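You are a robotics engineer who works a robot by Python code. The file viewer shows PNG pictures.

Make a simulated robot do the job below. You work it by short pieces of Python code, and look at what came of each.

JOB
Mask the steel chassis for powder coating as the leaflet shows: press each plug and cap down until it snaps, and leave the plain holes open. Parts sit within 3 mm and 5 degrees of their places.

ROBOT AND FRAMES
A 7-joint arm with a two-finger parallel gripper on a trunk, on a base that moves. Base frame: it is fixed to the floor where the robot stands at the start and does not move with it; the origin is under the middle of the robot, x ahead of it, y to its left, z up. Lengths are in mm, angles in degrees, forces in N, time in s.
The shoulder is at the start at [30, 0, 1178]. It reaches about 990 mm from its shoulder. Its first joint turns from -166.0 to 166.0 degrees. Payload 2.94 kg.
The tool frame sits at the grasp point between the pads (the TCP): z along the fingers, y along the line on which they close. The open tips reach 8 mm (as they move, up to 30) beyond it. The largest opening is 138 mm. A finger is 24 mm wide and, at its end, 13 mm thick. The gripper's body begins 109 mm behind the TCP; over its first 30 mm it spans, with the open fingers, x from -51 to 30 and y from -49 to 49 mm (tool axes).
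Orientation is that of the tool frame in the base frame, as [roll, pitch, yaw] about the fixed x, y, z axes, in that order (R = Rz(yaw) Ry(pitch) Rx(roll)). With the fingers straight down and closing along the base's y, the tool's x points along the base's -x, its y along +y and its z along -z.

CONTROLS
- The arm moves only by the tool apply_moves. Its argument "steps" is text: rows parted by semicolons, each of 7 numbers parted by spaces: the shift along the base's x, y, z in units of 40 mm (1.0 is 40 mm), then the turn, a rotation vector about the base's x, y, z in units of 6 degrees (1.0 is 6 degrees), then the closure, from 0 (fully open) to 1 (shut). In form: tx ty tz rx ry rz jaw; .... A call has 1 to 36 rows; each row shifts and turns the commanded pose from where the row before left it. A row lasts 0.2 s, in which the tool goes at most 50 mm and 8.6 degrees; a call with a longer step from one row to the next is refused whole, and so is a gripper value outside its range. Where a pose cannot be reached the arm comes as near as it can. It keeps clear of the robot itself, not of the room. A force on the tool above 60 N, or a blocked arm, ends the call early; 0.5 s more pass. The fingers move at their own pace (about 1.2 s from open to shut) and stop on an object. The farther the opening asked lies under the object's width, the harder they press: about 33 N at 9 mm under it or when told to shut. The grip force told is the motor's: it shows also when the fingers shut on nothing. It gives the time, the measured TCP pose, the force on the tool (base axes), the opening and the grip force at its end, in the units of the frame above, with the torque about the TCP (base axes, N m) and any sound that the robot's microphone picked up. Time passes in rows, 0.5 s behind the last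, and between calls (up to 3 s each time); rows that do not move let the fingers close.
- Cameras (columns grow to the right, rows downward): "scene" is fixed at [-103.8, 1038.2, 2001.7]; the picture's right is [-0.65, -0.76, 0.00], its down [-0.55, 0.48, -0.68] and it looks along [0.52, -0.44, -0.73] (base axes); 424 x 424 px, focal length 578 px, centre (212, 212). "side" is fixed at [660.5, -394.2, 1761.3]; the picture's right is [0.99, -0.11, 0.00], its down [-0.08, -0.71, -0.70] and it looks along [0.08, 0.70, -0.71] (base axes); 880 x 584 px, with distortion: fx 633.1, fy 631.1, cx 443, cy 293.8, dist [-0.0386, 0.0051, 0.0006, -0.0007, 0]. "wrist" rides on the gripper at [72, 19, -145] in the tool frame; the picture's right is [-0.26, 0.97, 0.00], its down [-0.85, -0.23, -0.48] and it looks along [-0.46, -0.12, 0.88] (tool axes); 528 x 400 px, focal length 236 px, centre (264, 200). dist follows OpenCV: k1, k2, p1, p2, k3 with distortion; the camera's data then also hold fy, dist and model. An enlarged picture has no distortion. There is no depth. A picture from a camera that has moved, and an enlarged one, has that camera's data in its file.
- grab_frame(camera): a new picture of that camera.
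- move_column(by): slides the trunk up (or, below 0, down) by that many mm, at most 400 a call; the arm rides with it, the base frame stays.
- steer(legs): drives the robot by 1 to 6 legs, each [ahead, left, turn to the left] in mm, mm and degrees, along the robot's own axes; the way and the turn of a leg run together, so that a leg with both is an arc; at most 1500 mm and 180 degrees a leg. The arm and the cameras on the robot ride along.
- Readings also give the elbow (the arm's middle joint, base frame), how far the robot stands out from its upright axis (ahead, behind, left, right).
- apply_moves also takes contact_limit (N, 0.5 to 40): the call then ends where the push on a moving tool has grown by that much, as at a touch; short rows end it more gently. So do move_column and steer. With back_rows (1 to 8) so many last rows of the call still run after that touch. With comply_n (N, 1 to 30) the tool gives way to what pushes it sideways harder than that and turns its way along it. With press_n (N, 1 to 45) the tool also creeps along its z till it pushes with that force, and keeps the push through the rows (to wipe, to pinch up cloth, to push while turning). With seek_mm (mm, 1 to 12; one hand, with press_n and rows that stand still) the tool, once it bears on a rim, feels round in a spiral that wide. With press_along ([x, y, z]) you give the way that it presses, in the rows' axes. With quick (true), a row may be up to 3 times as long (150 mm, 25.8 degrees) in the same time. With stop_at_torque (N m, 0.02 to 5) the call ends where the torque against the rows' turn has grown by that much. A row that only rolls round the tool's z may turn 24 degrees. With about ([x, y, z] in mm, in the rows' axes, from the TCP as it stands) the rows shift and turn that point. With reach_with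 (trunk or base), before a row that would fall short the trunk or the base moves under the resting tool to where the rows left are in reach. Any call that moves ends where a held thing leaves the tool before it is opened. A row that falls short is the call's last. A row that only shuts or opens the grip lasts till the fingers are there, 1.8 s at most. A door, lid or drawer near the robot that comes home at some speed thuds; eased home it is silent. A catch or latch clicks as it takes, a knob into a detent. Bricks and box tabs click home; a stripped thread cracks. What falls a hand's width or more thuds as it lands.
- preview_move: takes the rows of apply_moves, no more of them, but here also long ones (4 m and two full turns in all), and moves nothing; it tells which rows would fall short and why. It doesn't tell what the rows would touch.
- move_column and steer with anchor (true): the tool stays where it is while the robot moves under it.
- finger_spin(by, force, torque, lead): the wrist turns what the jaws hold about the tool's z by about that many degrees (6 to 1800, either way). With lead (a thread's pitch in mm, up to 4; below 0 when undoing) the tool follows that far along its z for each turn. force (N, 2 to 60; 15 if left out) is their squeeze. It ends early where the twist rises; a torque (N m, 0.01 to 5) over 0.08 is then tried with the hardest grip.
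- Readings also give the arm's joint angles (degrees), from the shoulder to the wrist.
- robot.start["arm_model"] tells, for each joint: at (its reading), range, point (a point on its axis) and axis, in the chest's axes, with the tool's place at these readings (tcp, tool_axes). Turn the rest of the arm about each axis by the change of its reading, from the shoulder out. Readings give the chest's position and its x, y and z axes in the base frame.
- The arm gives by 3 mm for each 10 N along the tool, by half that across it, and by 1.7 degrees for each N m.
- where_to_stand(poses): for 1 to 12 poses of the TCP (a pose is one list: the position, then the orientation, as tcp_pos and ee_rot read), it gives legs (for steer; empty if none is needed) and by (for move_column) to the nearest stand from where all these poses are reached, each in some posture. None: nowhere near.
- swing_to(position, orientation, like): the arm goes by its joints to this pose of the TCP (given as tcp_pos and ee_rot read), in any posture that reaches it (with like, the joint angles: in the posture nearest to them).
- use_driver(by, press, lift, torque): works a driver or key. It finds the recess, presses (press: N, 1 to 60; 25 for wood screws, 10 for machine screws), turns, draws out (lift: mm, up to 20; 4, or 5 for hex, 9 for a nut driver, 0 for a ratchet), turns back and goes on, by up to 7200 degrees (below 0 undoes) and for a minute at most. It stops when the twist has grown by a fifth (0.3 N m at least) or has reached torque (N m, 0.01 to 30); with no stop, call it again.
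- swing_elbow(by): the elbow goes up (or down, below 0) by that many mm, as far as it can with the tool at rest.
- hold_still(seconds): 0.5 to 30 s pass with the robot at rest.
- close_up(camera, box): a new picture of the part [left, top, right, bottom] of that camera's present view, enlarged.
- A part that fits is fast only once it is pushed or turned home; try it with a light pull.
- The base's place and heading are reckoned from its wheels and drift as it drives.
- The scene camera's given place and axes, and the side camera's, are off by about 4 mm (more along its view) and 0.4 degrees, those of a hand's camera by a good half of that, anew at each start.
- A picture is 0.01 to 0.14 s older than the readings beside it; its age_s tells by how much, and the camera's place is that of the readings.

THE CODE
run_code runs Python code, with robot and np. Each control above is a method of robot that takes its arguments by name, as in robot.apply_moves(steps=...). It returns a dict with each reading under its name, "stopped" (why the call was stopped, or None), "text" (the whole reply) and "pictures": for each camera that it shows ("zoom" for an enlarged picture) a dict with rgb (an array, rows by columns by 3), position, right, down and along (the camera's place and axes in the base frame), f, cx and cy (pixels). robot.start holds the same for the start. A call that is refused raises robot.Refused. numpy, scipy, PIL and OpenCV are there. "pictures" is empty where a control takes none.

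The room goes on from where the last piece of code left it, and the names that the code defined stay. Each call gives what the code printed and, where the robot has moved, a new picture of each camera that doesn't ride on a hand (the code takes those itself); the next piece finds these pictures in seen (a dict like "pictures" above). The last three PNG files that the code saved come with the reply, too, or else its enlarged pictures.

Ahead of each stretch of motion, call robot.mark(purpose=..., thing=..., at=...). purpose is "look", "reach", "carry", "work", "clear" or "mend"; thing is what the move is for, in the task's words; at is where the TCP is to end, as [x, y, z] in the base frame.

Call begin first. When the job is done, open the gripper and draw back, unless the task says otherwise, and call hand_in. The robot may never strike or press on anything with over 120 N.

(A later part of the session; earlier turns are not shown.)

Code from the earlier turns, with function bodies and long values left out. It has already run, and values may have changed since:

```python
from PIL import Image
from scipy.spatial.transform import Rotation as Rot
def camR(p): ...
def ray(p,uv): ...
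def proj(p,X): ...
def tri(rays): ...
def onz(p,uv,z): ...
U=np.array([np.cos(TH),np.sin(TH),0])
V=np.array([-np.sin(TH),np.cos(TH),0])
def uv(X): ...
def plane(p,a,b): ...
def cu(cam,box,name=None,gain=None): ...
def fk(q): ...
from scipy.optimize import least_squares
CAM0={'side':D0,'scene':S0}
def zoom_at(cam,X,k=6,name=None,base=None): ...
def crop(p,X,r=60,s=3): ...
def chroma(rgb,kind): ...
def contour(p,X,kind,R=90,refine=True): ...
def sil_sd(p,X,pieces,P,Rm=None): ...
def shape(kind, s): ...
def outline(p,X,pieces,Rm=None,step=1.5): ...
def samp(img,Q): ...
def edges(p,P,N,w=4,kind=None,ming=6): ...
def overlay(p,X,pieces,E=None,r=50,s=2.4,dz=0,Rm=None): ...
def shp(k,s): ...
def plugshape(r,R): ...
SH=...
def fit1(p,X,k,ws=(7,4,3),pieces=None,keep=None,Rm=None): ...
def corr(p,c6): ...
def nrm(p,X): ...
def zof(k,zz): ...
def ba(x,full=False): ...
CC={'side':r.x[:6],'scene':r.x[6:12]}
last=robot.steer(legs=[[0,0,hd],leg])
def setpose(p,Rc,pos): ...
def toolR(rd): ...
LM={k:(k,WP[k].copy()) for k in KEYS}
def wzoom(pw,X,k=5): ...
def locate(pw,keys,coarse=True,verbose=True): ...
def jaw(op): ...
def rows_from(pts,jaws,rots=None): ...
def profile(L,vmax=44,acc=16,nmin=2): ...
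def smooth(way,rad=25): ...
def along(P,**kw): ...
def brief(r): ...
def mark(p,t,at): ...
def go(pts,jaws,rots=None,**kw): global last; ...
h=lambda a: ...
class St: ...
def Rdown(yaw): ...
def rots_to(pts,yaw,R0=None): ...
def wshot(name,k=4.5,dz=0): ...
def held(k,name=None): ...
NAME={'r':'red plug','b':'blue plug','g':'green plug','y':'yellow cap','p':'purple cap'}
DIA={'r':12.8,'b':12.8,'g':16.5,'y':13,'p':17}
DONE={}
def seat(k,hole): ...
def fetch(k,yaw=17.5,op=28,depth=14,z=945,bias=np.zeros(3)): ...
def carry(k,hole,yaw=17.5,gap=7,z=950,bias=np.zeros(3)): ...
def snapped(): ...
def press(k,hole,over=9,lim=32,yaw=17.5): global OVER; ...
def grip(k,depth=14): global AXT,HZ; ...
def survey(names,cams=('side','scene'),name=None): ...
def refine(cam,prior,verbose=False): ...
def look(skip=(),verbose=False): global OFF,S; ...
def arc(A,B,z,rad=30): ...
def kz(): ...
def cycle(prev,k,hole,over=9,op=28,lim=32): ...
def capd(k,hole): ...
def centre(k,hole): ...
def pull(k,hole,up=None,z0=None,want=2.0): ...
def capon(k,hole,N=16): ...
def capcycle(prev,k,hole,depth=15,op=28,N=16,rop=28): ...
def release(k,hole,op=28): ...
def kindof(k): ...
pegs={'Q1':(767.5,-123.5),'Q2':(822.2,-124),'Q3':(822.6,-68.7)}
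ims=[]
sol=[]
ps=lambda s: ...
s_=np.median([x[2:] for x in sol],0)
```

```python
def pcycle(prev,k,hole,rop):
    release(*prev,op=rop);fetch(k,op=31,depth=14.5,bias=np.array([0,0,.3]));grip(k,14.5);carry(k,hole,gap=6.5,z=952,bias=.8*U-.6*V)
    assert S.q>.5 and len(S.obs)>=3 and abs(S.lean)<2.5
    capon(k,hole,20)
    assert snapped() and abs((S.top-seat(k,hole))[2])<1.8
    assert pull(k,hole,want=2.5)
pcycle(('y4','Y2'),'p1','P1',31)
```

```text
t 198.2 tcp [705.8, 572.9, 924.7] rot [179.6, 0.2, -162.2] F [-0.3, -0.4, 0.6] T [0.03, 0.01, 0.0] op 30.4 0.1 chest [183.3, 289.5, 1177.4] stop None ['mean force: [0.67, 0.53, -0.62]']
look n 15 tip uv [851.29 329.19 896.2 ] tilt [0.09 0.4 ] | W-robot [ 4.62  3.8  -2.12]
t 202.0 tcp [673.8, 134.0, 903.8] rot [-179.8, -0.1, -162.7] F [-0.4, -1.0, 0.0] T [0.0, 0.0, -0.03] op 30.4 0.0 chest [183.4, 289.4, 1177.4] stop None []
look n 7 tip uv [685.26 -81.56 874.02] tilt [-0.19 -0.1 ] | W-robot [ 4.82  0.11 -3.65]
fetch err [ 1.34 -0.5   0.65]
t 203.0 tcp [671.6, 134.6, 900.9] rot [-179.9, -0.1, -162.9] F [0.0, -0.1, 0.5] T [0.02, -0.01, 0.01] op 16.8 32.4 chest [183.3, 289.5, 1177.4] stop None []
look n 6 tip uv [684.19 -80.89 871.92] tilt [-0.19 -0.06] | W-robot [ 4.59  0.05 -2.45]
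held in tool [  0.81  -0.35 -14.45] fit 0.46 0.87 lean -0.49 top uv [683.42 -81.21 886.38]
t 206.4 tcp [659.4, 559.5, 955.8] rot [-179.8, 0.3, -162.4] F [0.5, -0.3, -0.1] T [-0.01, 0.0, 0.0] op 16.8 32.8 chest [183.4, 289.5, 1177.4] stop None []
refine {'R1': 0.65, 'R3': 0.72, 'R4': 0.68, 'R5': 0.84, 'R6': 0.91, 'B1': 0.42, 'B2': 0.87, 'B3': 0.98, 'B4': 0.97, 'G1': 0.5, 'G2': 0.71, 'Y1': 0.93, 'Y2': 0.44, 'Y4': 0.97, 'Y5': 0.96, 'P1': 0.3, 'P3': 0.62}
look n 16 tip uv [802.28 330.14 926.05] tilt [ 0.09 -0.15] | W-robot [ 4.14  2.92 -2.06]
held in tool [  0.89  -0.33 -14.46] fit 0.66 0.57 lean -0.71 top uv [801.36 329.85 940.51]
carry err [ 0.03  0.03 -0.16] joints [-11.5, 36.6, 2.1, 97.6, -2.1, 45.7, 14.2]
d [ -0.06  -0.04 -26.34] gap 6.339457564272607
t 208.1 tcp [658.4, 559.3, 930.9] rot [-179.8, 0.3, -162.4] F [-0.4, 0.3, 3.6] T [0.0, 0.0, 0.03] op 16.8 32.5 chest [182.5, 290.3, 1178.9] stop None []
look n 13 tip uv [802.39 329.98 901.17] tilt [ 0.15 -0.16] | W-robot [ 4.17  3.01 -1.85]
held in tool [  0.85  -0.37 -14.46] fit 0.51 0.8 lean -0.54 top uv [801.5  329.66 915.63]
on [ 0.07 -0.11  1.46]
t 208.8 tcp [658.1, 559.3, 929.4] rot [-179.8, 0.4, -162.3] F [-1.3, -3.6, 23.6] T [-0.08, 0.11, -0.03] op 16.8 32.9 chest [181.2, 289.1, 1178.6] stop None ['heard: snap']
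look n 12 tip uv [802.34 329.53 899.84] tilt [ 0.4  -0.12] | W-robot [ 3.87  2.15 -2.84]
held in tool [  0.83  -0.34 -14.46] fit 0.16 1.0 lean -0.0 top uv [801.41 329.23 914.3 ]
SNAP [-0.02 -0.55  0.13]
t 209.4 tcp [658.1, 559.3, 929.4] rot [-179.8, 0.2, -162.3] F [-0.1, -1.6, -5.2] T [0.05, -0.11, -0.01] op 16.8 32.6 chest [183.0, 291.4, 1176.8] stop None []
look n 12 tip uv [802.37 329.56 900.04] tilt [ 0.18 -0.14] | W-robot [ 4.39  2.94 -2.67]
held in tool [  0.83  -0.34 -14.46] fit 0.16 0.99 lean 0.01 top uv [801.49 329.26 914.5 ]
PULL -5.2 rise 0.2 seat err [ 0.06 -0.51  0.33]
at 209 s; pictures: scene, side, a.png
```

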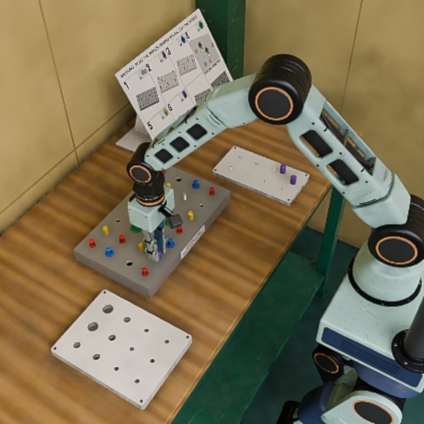

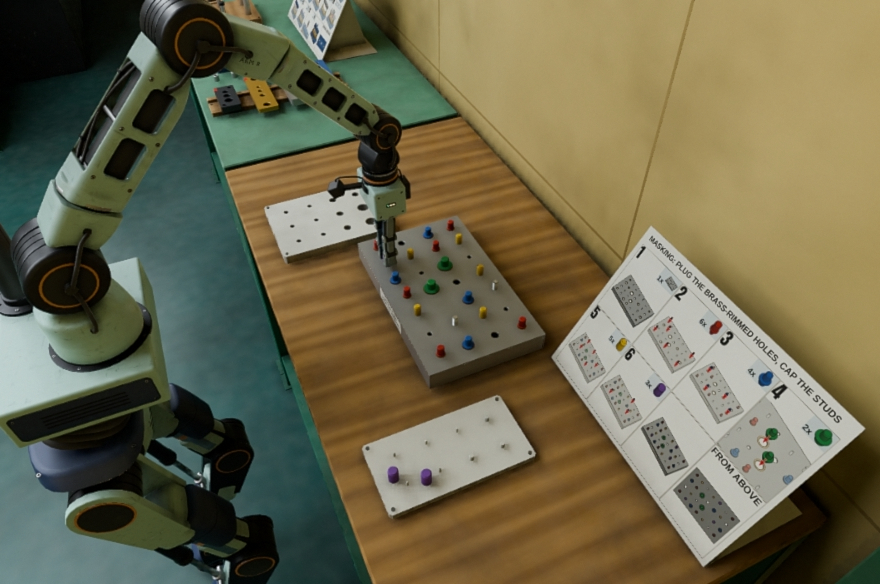

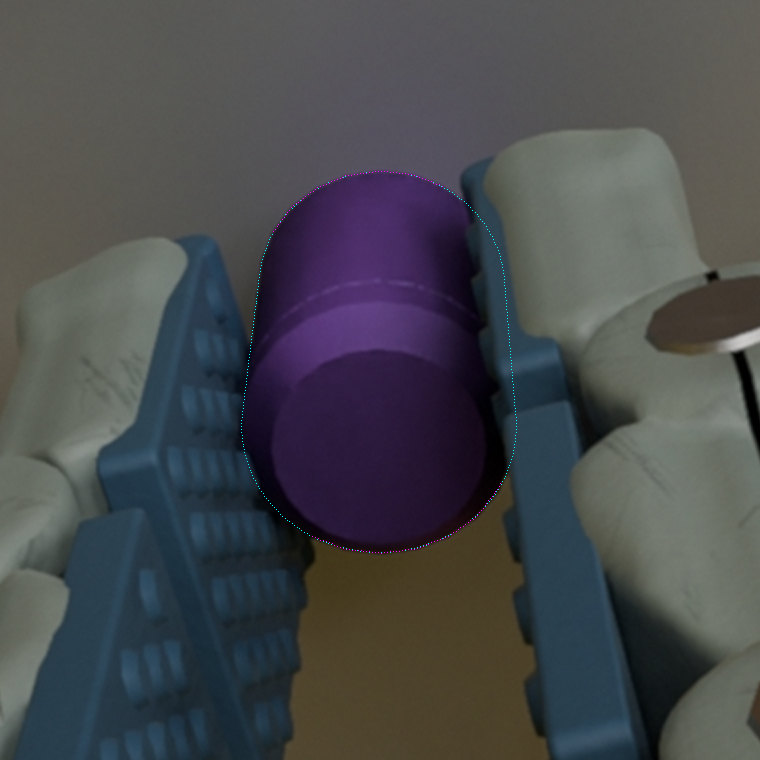

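```python
def pcycle(prev,k,hole,rop):
    release(*prev,op=rop);fetch(k,op=31,depth=14.5,bias=np.array([0,0,.3]));grip(k,14.5);carry(k,hole,gap=6.5,z=952,bias=.6*U-.6*V)
    assert S.q>.45 and len(S.obs)>=3 and abs(S.lean)<2.5
    capon(k,hole,20)
    assert snapped() and abs((S.top-seat(k,hole))[2])<1.8
    assert pull(k,hole,want=2.0)
pcycle(('p1','P1'),'p3','P2',31)
```

```text
t 210.4 tcp [658.3, 559.5, 929.6] rot [-179.8, 0.2, -162.3] F [0.6, 0.1, 0.0] T [0.03, 0.02, -0.01] op 30.7 0.0 chest [182.7, 291.4, 1177.3] stop None ['mean force: [-0.36, -0.24, -0.23]']
look n 12 tip uv [802.59 329.72 900.24] tilt [ 0.17 -0.13] | W-robot [ 4.43  2.92 -2.78]
t 214.2 tcp [689.7, 87.1, 905.0] rot [180.0, 0.0, -162.3] F [0.1, 0.8, -0.2] T [0.01, -0.01, -0.03] op 30.7 0.0 chest [182.8, 291.3, 1177.3] stop None []
look n 4 tip uv [ 686.26 -130.32  875.9 ] tilt [0.04 0.08] | W-robot [ 4.76  0.47 -1.66]
fetch err [ 0.02 -0.12  2.52]
t 214.8 tcp [689.6, 87.6, 902.7] rot [-179.9, 0.1, -162.3] F [1.6, 0.1, 0.5] T [0.01, -0.02, 0.0] op 16.6 33.0 chest [182.7, 291.4, 1177.3] stop None []
look n 3 tip uv [ 686.04 -130.02  872.71] tilt [0.03 0.13] | W-robot [ 4.86  0.26 -2.31]
held in tool [ -0.27  -0.36 -13.67] fit 0.2 1.0 lean -0.15 top uv [ 686.3  -130.41  886.38]
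t 218.5 tcp [863.0, 465.1, 954.9] rot [180.0, 0.1, -162.3] F [-1.1, -0.6, -0.9] T [0.0, -0.04, -0.04] op 16.6 32.8 chest [182.7, 291.3, 1177.3] stop None []
refine {'R3': 0.81, 'R6': 0.74, 'B3': 1.0, 'B4': 0.79, 'G1': 0.73, 'Y1': 0.88, 'Y3': 0.78, 'Y5': 0.84, 'P2': 0.39, 'P3': 0.75}
look n 10 tip uv [968.07 178.61 926.22] tilt [-0.09  0.17] | W-robot [ 4.93  2.77 -2.21]
held in tool [ -0.32  -0.37 -13.67] fit 0.23 0.84 lean 0.15 top uv [968.4  178.2  939.88]
carry err [ 1.14  0.71 -0.78] joints [2.7, 61.4, -0.4, 49.5, 0.4, 69.1, -3.5]
d [ -1.16  -0.67 -25.72] gap 5.715552972431169
t 220.2 tcp [861.8, 465.9, 931.9] rot [-179.9, 0.1, -162.3] F [-1.3, 0.5, 1.4] T [0.0, -0.01, 0.01] op 16.6 32.8 chest [182.7, 291.8, 1178.8] stop None []
look n 9 tip uv [967.02 177.93 902.03] tilt [0.06 0.12] | W-robot [ 5.16  1.9  -2.28]
held in tool [ -0.25  -0.35 -13.67] fit 0.2 0.94 lean -0.19 top uv [967.25 177.55 915.7 ]
on [0.06 0.   1.53]
t 221.1 tcp [862.5, 466.0, 931.1] rot [179.9, 0.5, -162.3] F [-2.8, -0.8, 23.7] T [0.01, 0.21, -0.01] op 16.6 32.6 chest [180.9, 290.5, 1178.2] stop None ['heard: snap']
look n 9 tip uv [966.92 177.61 900.87] tilt [0.4  0.12] | W-robot [ 5.11  1.94 -2.79]
held in tool [ -0.24  -0.34 -13.67] fit 0.18 0.99 lean 0.16 top uv [967.06 177.24 914.54]
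SNAP [-0.12 -0.3   0.37]
t 221.7 tcp [862.6, 466.0, 931.2] rot [179.9, 0.2, -162.3] F [0.1, 0.5, -1.6] T [0.02, -0.14, -0.02] op 16.6 32.5 chest [183.0, 290.3, 1178.1] stop None []
look n 9 tip uv [966.93 177.59 900.88] tilt [0.21 0.14] | W-robot [ 6.31  2.22 -1.62]
held in tool [ -0.25  -0.35 -13.67] fit 0.12 0.98 lean 0.06 top uv [967.14 177.21 914.55]
PULL -1.6 rise 0.0 seat err [-0.05 -0.34  0.38]
at 222 s; pictures: scene, side, a.png
```

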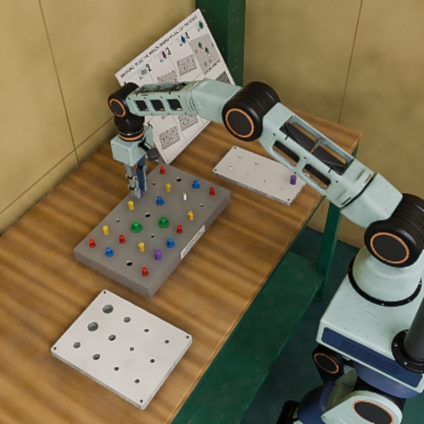

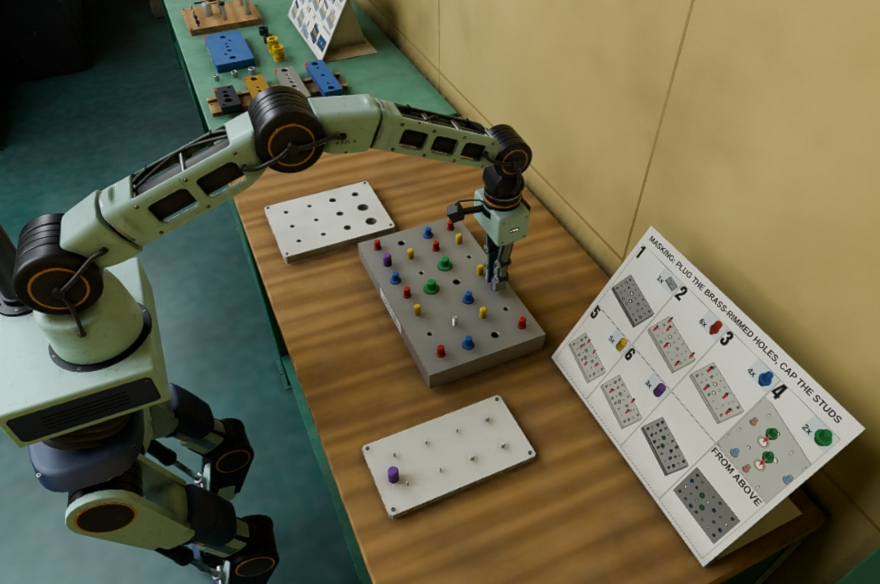

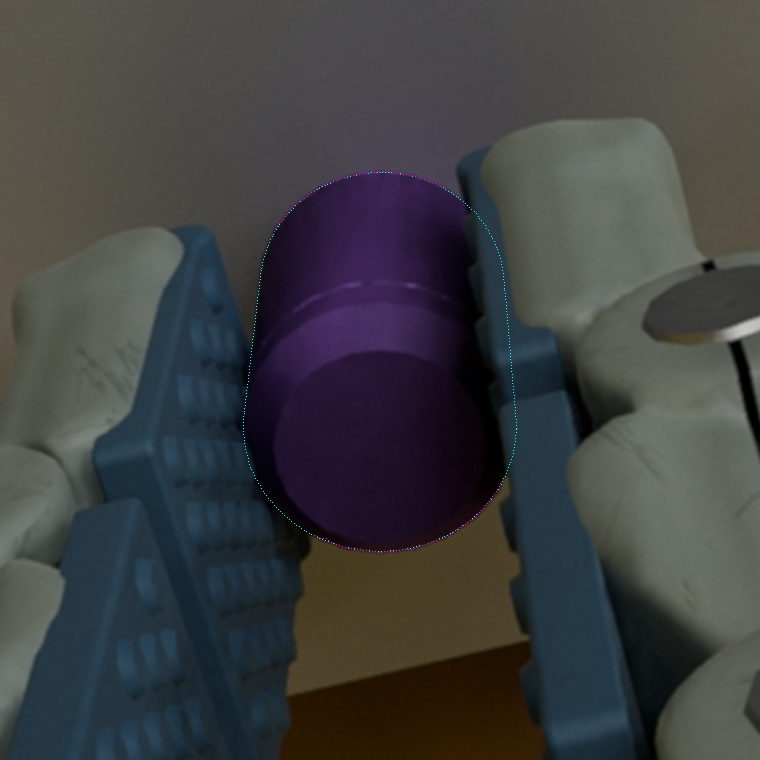

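```python
pcycle(('p3','P2'),'p2','P3',31)
```

```text
t 222.5 tcp [860.7, 464.7, 932.0] rot [-179.7, -0.2, -162.3] F [0.0, -0.7, 0.4] T [-0.01, -0.02, 0.03] op 31.0 0.1 chest [182.8, 290.3, 1178.6] stop None ['mean force: [0.23, 0.01, -0.66]']
look n 10 tip uv [966.48 177.52 902.59] tilt [-0.31 -0.18] | W-robot [ 5.97  3.36 -1.51]
t 226.2 tcp [640.5, 97.9, 902.8] rot [-179.9, 0.3, -162.9] F [1.0, -0.7, 0.0] T [-0.01, -0.04, -0.02] op 31.0 0.0 chest [182.8, 290.3, 1178.6] stop None []
look n 2 tip uv [ 641.79 -105.9   874.28] tilt [ 0.14 -0.11] | W-robot [ 3.05  0.17 -2.76]
fetch err [ 0.49 -0.57  0.9 ]
t 226.9 tcp [640.0, 97.9, 900.1] rot [-179.9, 0.3, -162.9] F [-0.4, 0.6, -0.7] T [0.0, 0.01, -0.02] op 16.9 32.6 chest [182.8, 290.3, 1178.6] stop None []
look n 1 tip uv [ 640.54 -105.03  872.17] tilt [ 0.12 -0.02] | W-robot [ 3.85  0.32 -2.  ]
held in tool [ -0.3   -0.48 -14.21] fit 0.39 0.99 lean 0.4 top uv [ 640.81 -105.5   886.38]
t 230.1 tcp [772.9, 382.7, 955.3] rot [-180.0, 0.4, -162.3] F [0.2, 0.4, 0.4] T [0.0, 0.0, 0.03] op 16.9 32.1 chest [182.9, 290.3, 1178.6] stop None []
refine {'R3': 0.92, 'R4': 0.75, 'R5': 0.4, 'R6': 0.67, 'B2': 0.69, 'B3': 0.58, 'B4': 0.87, 'G1': 0.75, 'G2': 0.68, 'Y1': 0.97, 'Y3': 0.93, 'Y4': 1.0, 'Y5': 0.62, 'P2': 0.45, 'P3': 0.55, 'Q2': 0.5, 'Q3': 0.7}
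look n 17 tip uv [856.77 125.77 925.85] tilt [0.25 0.01] | W-robot [ 3.95  2.64 -2.67]
held in tool [ -0.29  -0.47 -14.21] fit 0.27 0.98 lean 0.22 top uv [857.   125.3  940.07]
carry err [ 0.84  0.12 -0.6 ] joints [8.9, 43.0, 0.0, 85.4, 0.0, 51.3, -9.3]
d [ -0.83  -0.14 -25.9 ] gap 5.898625590352935
t 231.8 tcp [772.2, 381.1, 930.6] rot [-180.0, 0.3, -162.3] F [0.3, 0.4, 1.8] T [0.0, 0.0, -0.01] op 16.9 32.7 chest [182.6, 290.2, 1178.6] stop None []
look n 14 tip uv [856.2  125.38 900.75] tilt [ 0.3  -0.02] | W-robot [ 4.34  1.2  -0.94]
held in tool [ -0.29  -0.44 -14.21] fit 0.36 0.99 lean 0.35 top uv [856.42 124.94 914.96]
on [ 0.19 -0.23  0.8 ]
t 232.7 tcp [772.2, 380.8, 929.4] rot [-179.9, 0.4, -162.3] F [-2.7, -0.2, 19.3] T [-0.01, 0.14, 0.01] op 16.9 32.5 chest [180.8, 290.8, 1177.6] stop None ['heard: snap']
look n 14 tip uv [856.18 125.3  899.55] tilt [ 0.47 -0.07] | W-robot [ 4.97  2.53 -1.01]
held in tool [ -0.33  -0.41 -14.21] fit 0.64 0.58 lean 0.68 top uv [856.4  124.9  913.76]
SNAP [ 0.17 -0.27 -0.41]
t 233.3 tcp [772.2, 380.8, 929.5] rot [-180.0, 0.4, -162.3] F [0.9, 0.1, -0.5] T [-0.01, -0.11, 0.02] op 16.9 32.8 chest [182.8, 291.4, 1178.2] stop None []
look n 14 tip uv [856.2  125.32 899.55] tilt [ 0.41 -0.02] | W-robot [ 4.91  2.51 -1.01]
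held in tool [ -0.34  -0.43 -14.21] fit 0.67 0.6 lean 0.71 top uv [856.44 124.89 913.76]
t 233.6 tcp [772.2, 380.8, 929.5] rot [-179.9, 0.3, -162.3] F [-1.0, 0.5, -2.7] T [-0.06, -0.06, -0.01] op 16.9 33.3 chest [183.0, 291.4, 1178.4] stop None []
look n 14 tip uv [856.2  125.3  899.58] tilt [ 0.37 -0.09] | W-robot [ 4.95  2.56 -1.07]
held in tool [ -0.31  -0.44 -14.21] fit 0.65 0.68 lean 0.66 top uv [856.42 124.88 913.79]
PULL -2.7 rise 0.03 seat err [ 0.19 -0.29 -0.38]
at 234 s; pictures: scene, side, a.png
```

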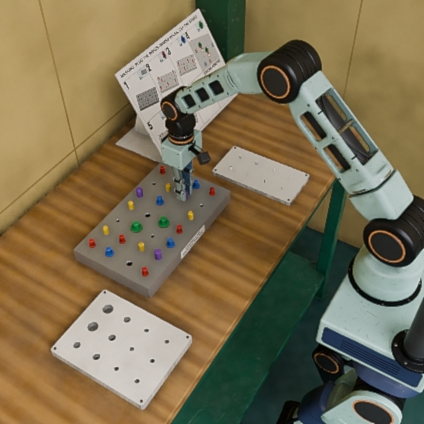

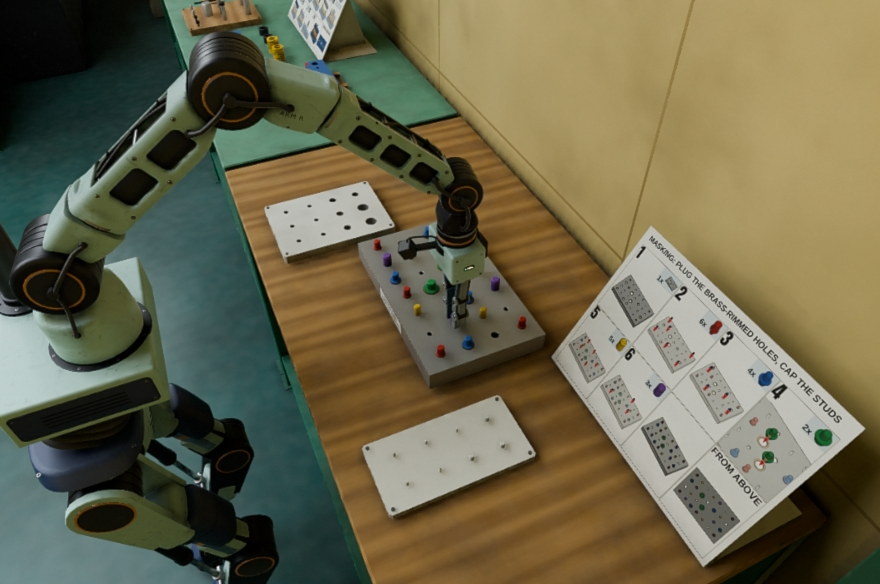

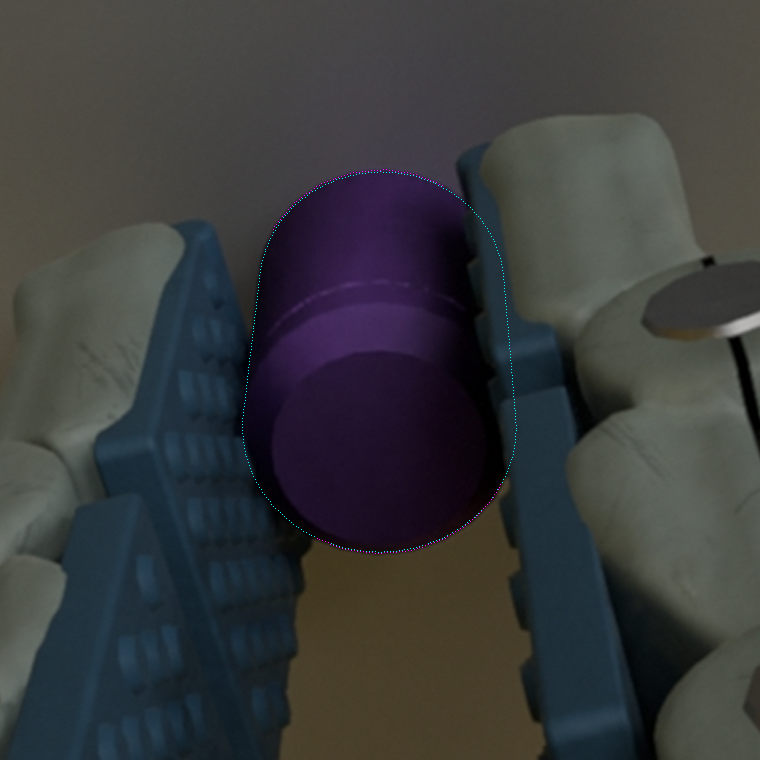

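```python
release('p2','P3',op=31)
T=660*U+125*V+[0,0,1070]
pts=along(smooth([S.G,S.G+[0,0,90],T],50),acc=11)
js=[jaw(np.interp(p[2],[965,1060],[31,138])) for p in pts[1:]]
mark('clear','purple cap',S.tcp+T-S.G)
go(pts,js)
names=sorted(DONE,key=lambda n:('RBGYP'.index(n[0]),n));ims=[]
for n in names:
    k=DONE[n];X=seat(k,n);Zs=[corr(zoom_at(c,X),CC[c]) for c in CAM0];Es=[fit1(z,X,k)[3] for z in Zs]
    Rm=lambda x:Rot.from_rotvec(np.radians([x[3],x[4],0])).as_matrix()
    r=least_squares(lambda x:np.concatenate([sil_sd(z,X+x[:3],SH[k[0]],E,Rm(x)) for z,E in zip(Zs,Es)]),np.full(5,.01),loss='cauchy',f_scale=.6)
    print(n,NAME[k[0]],'top off',r.x[:3],'tilt',round(np.hypot(*r.x[3:]),1),[len(E) for E in Es])
z=cu('side',[345,205,555,395],'a.png');z=cu('scene',[70,145,236,311],'b.png');z=cu('side',[545,215,875,575],'c.png')
```

```text
t 234.6 tcp [772.7, 381.6, 930.1] rot [179.9, 0.2, -162.3] F [-0.1, 0.8, 0.3] T [0.0, 0.0, -0.01] op 30.8 0.0 chest [182.9, 291.4, 1178.6] stop None ['mean force: [-0.01, 0.46, -1.32]']
look n 13 tip uv [856.25 125.21 900.88] tilt [0.14 0.08] | W-robot [ 4.24  2.71 -1.83]
t 237.3 tcp [586.0, 321.3, 1098.4] rot [179.8, 0.1, -162.3] F [0.0, -0.2, -0.2] T [0.0, 0.01, 0.0] op 137.9 0.2 chest [182.8, 291.4, 1178.6] stop None []
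R1 red plug top off [-0.1   0.2   0.35] tilt 0.5 [123, 102]
R2 red plug top off [-0.14  0.02  0.22] tilt 0.3 [120, 97]
R3 red plug top off [-0.07  0.08  0.36] tilt 0.1 [119, 99]
R4 red plug top off [0.02 0.03 0.25] tilt 0.6 [126, 97]
R5 red plug top off [-0.45  0.12  0.3 ] tilt 1.0 [138, 93]
R6 red plug top off [-0.08 -0.1   0.18] tilt 0.4 [132, 92]
B1 blue plug top off [-0.07 -0.01  0.33] tilt 0.2 [143, 117]
B2 blue plug top off [-0.03  0.    0.42] tilt 0.2 [153, 114]
B3 blue plug top off [-0.08 -0.06  0.38] tilt 0.3 [157, 109]
B4 blue plug top off [-0.16 -0.04  0.43] tilt 0.5 [167, 107]
G1 green plug top off [0.01 0.13 0.37] tilt 0.2 [187, 140]
G2 green plug top off [ 0.16 -0.05  0.41] tilt 0.4 [190, 136]
Y1 yellow cap top off [-0.11  0.16  0.79] tilt 1.0 [122, 99]
Y2 yellow cap top off [-0.13 -0.18  0.71] tilt 0.8 [124, 100]
Y3 yellow cap top off [-0.14 -0.21  0.8 ] tilt 0.4 [127, 96]
Y4 yellow cap top off [-0.14 -0.12  0.73] tilt 0.5 [133, 96]
Y5 yellow cap top off [-0.13 -0.14  0.77] tilt 0.4 [132, 93]
P1 purple cap top off [ 0.01 -0.3   0.89] tilt 0.4 [158, 128]
P2 purple cap top off [-0.12 -0.3   0.86] tilt 0.1 [163, 119]
P3 purple cap top off [-0.06 -0.3   0.76] tilt 0.1 [170, 119]
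at 237 s; pictures: scene, side, a.png, b.png, c.png
```

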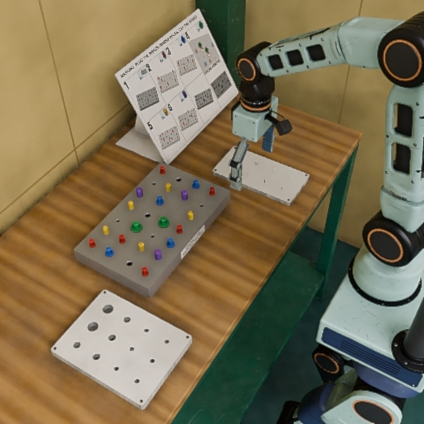

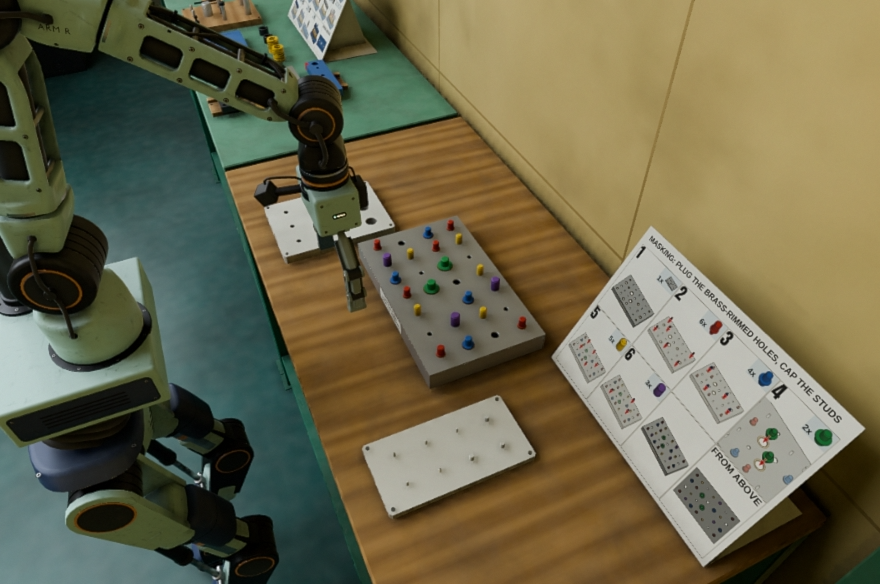

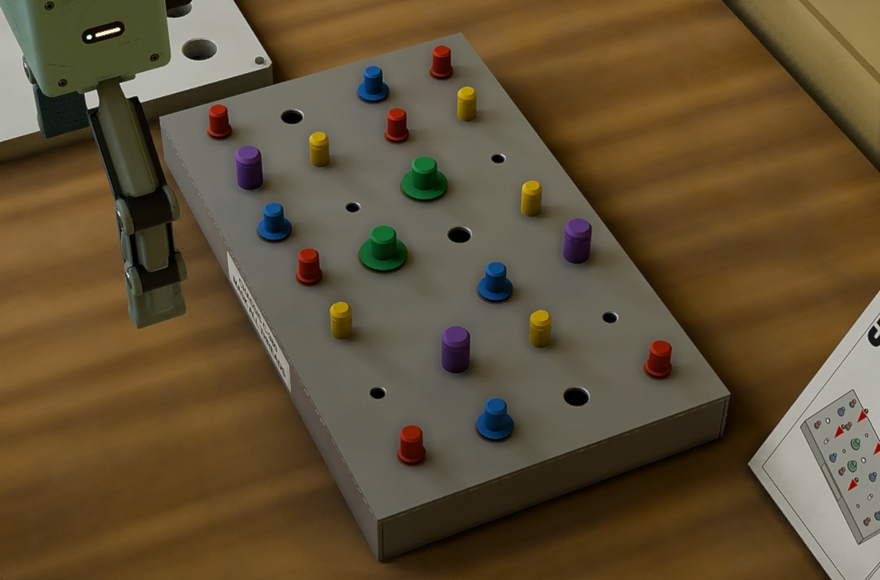

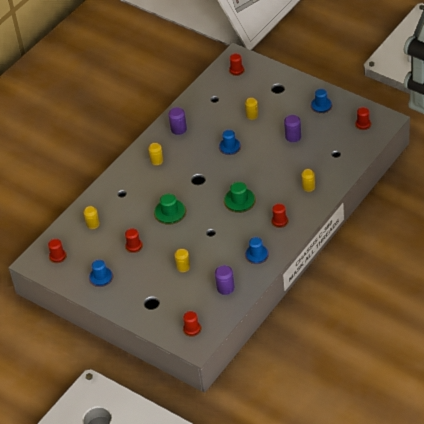

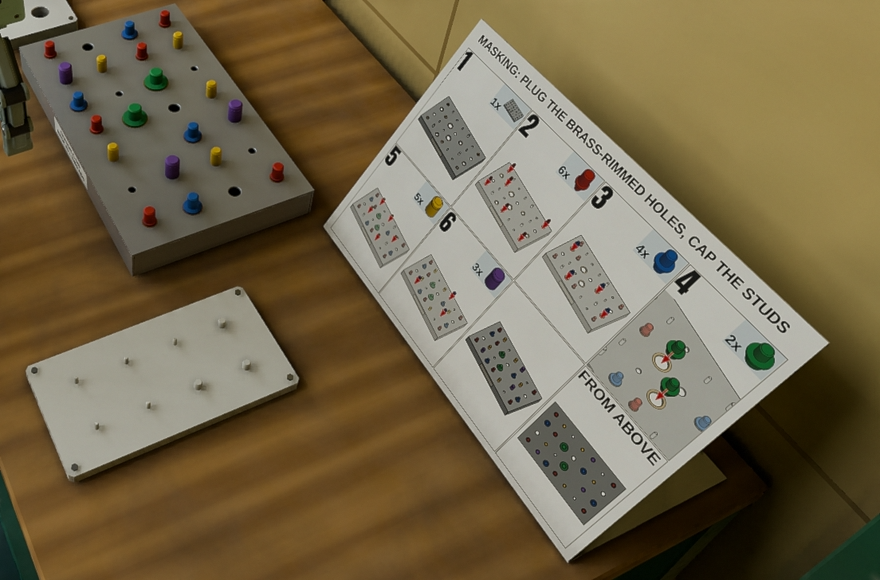

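Request:
hand_in()

```text
Handed in.
```

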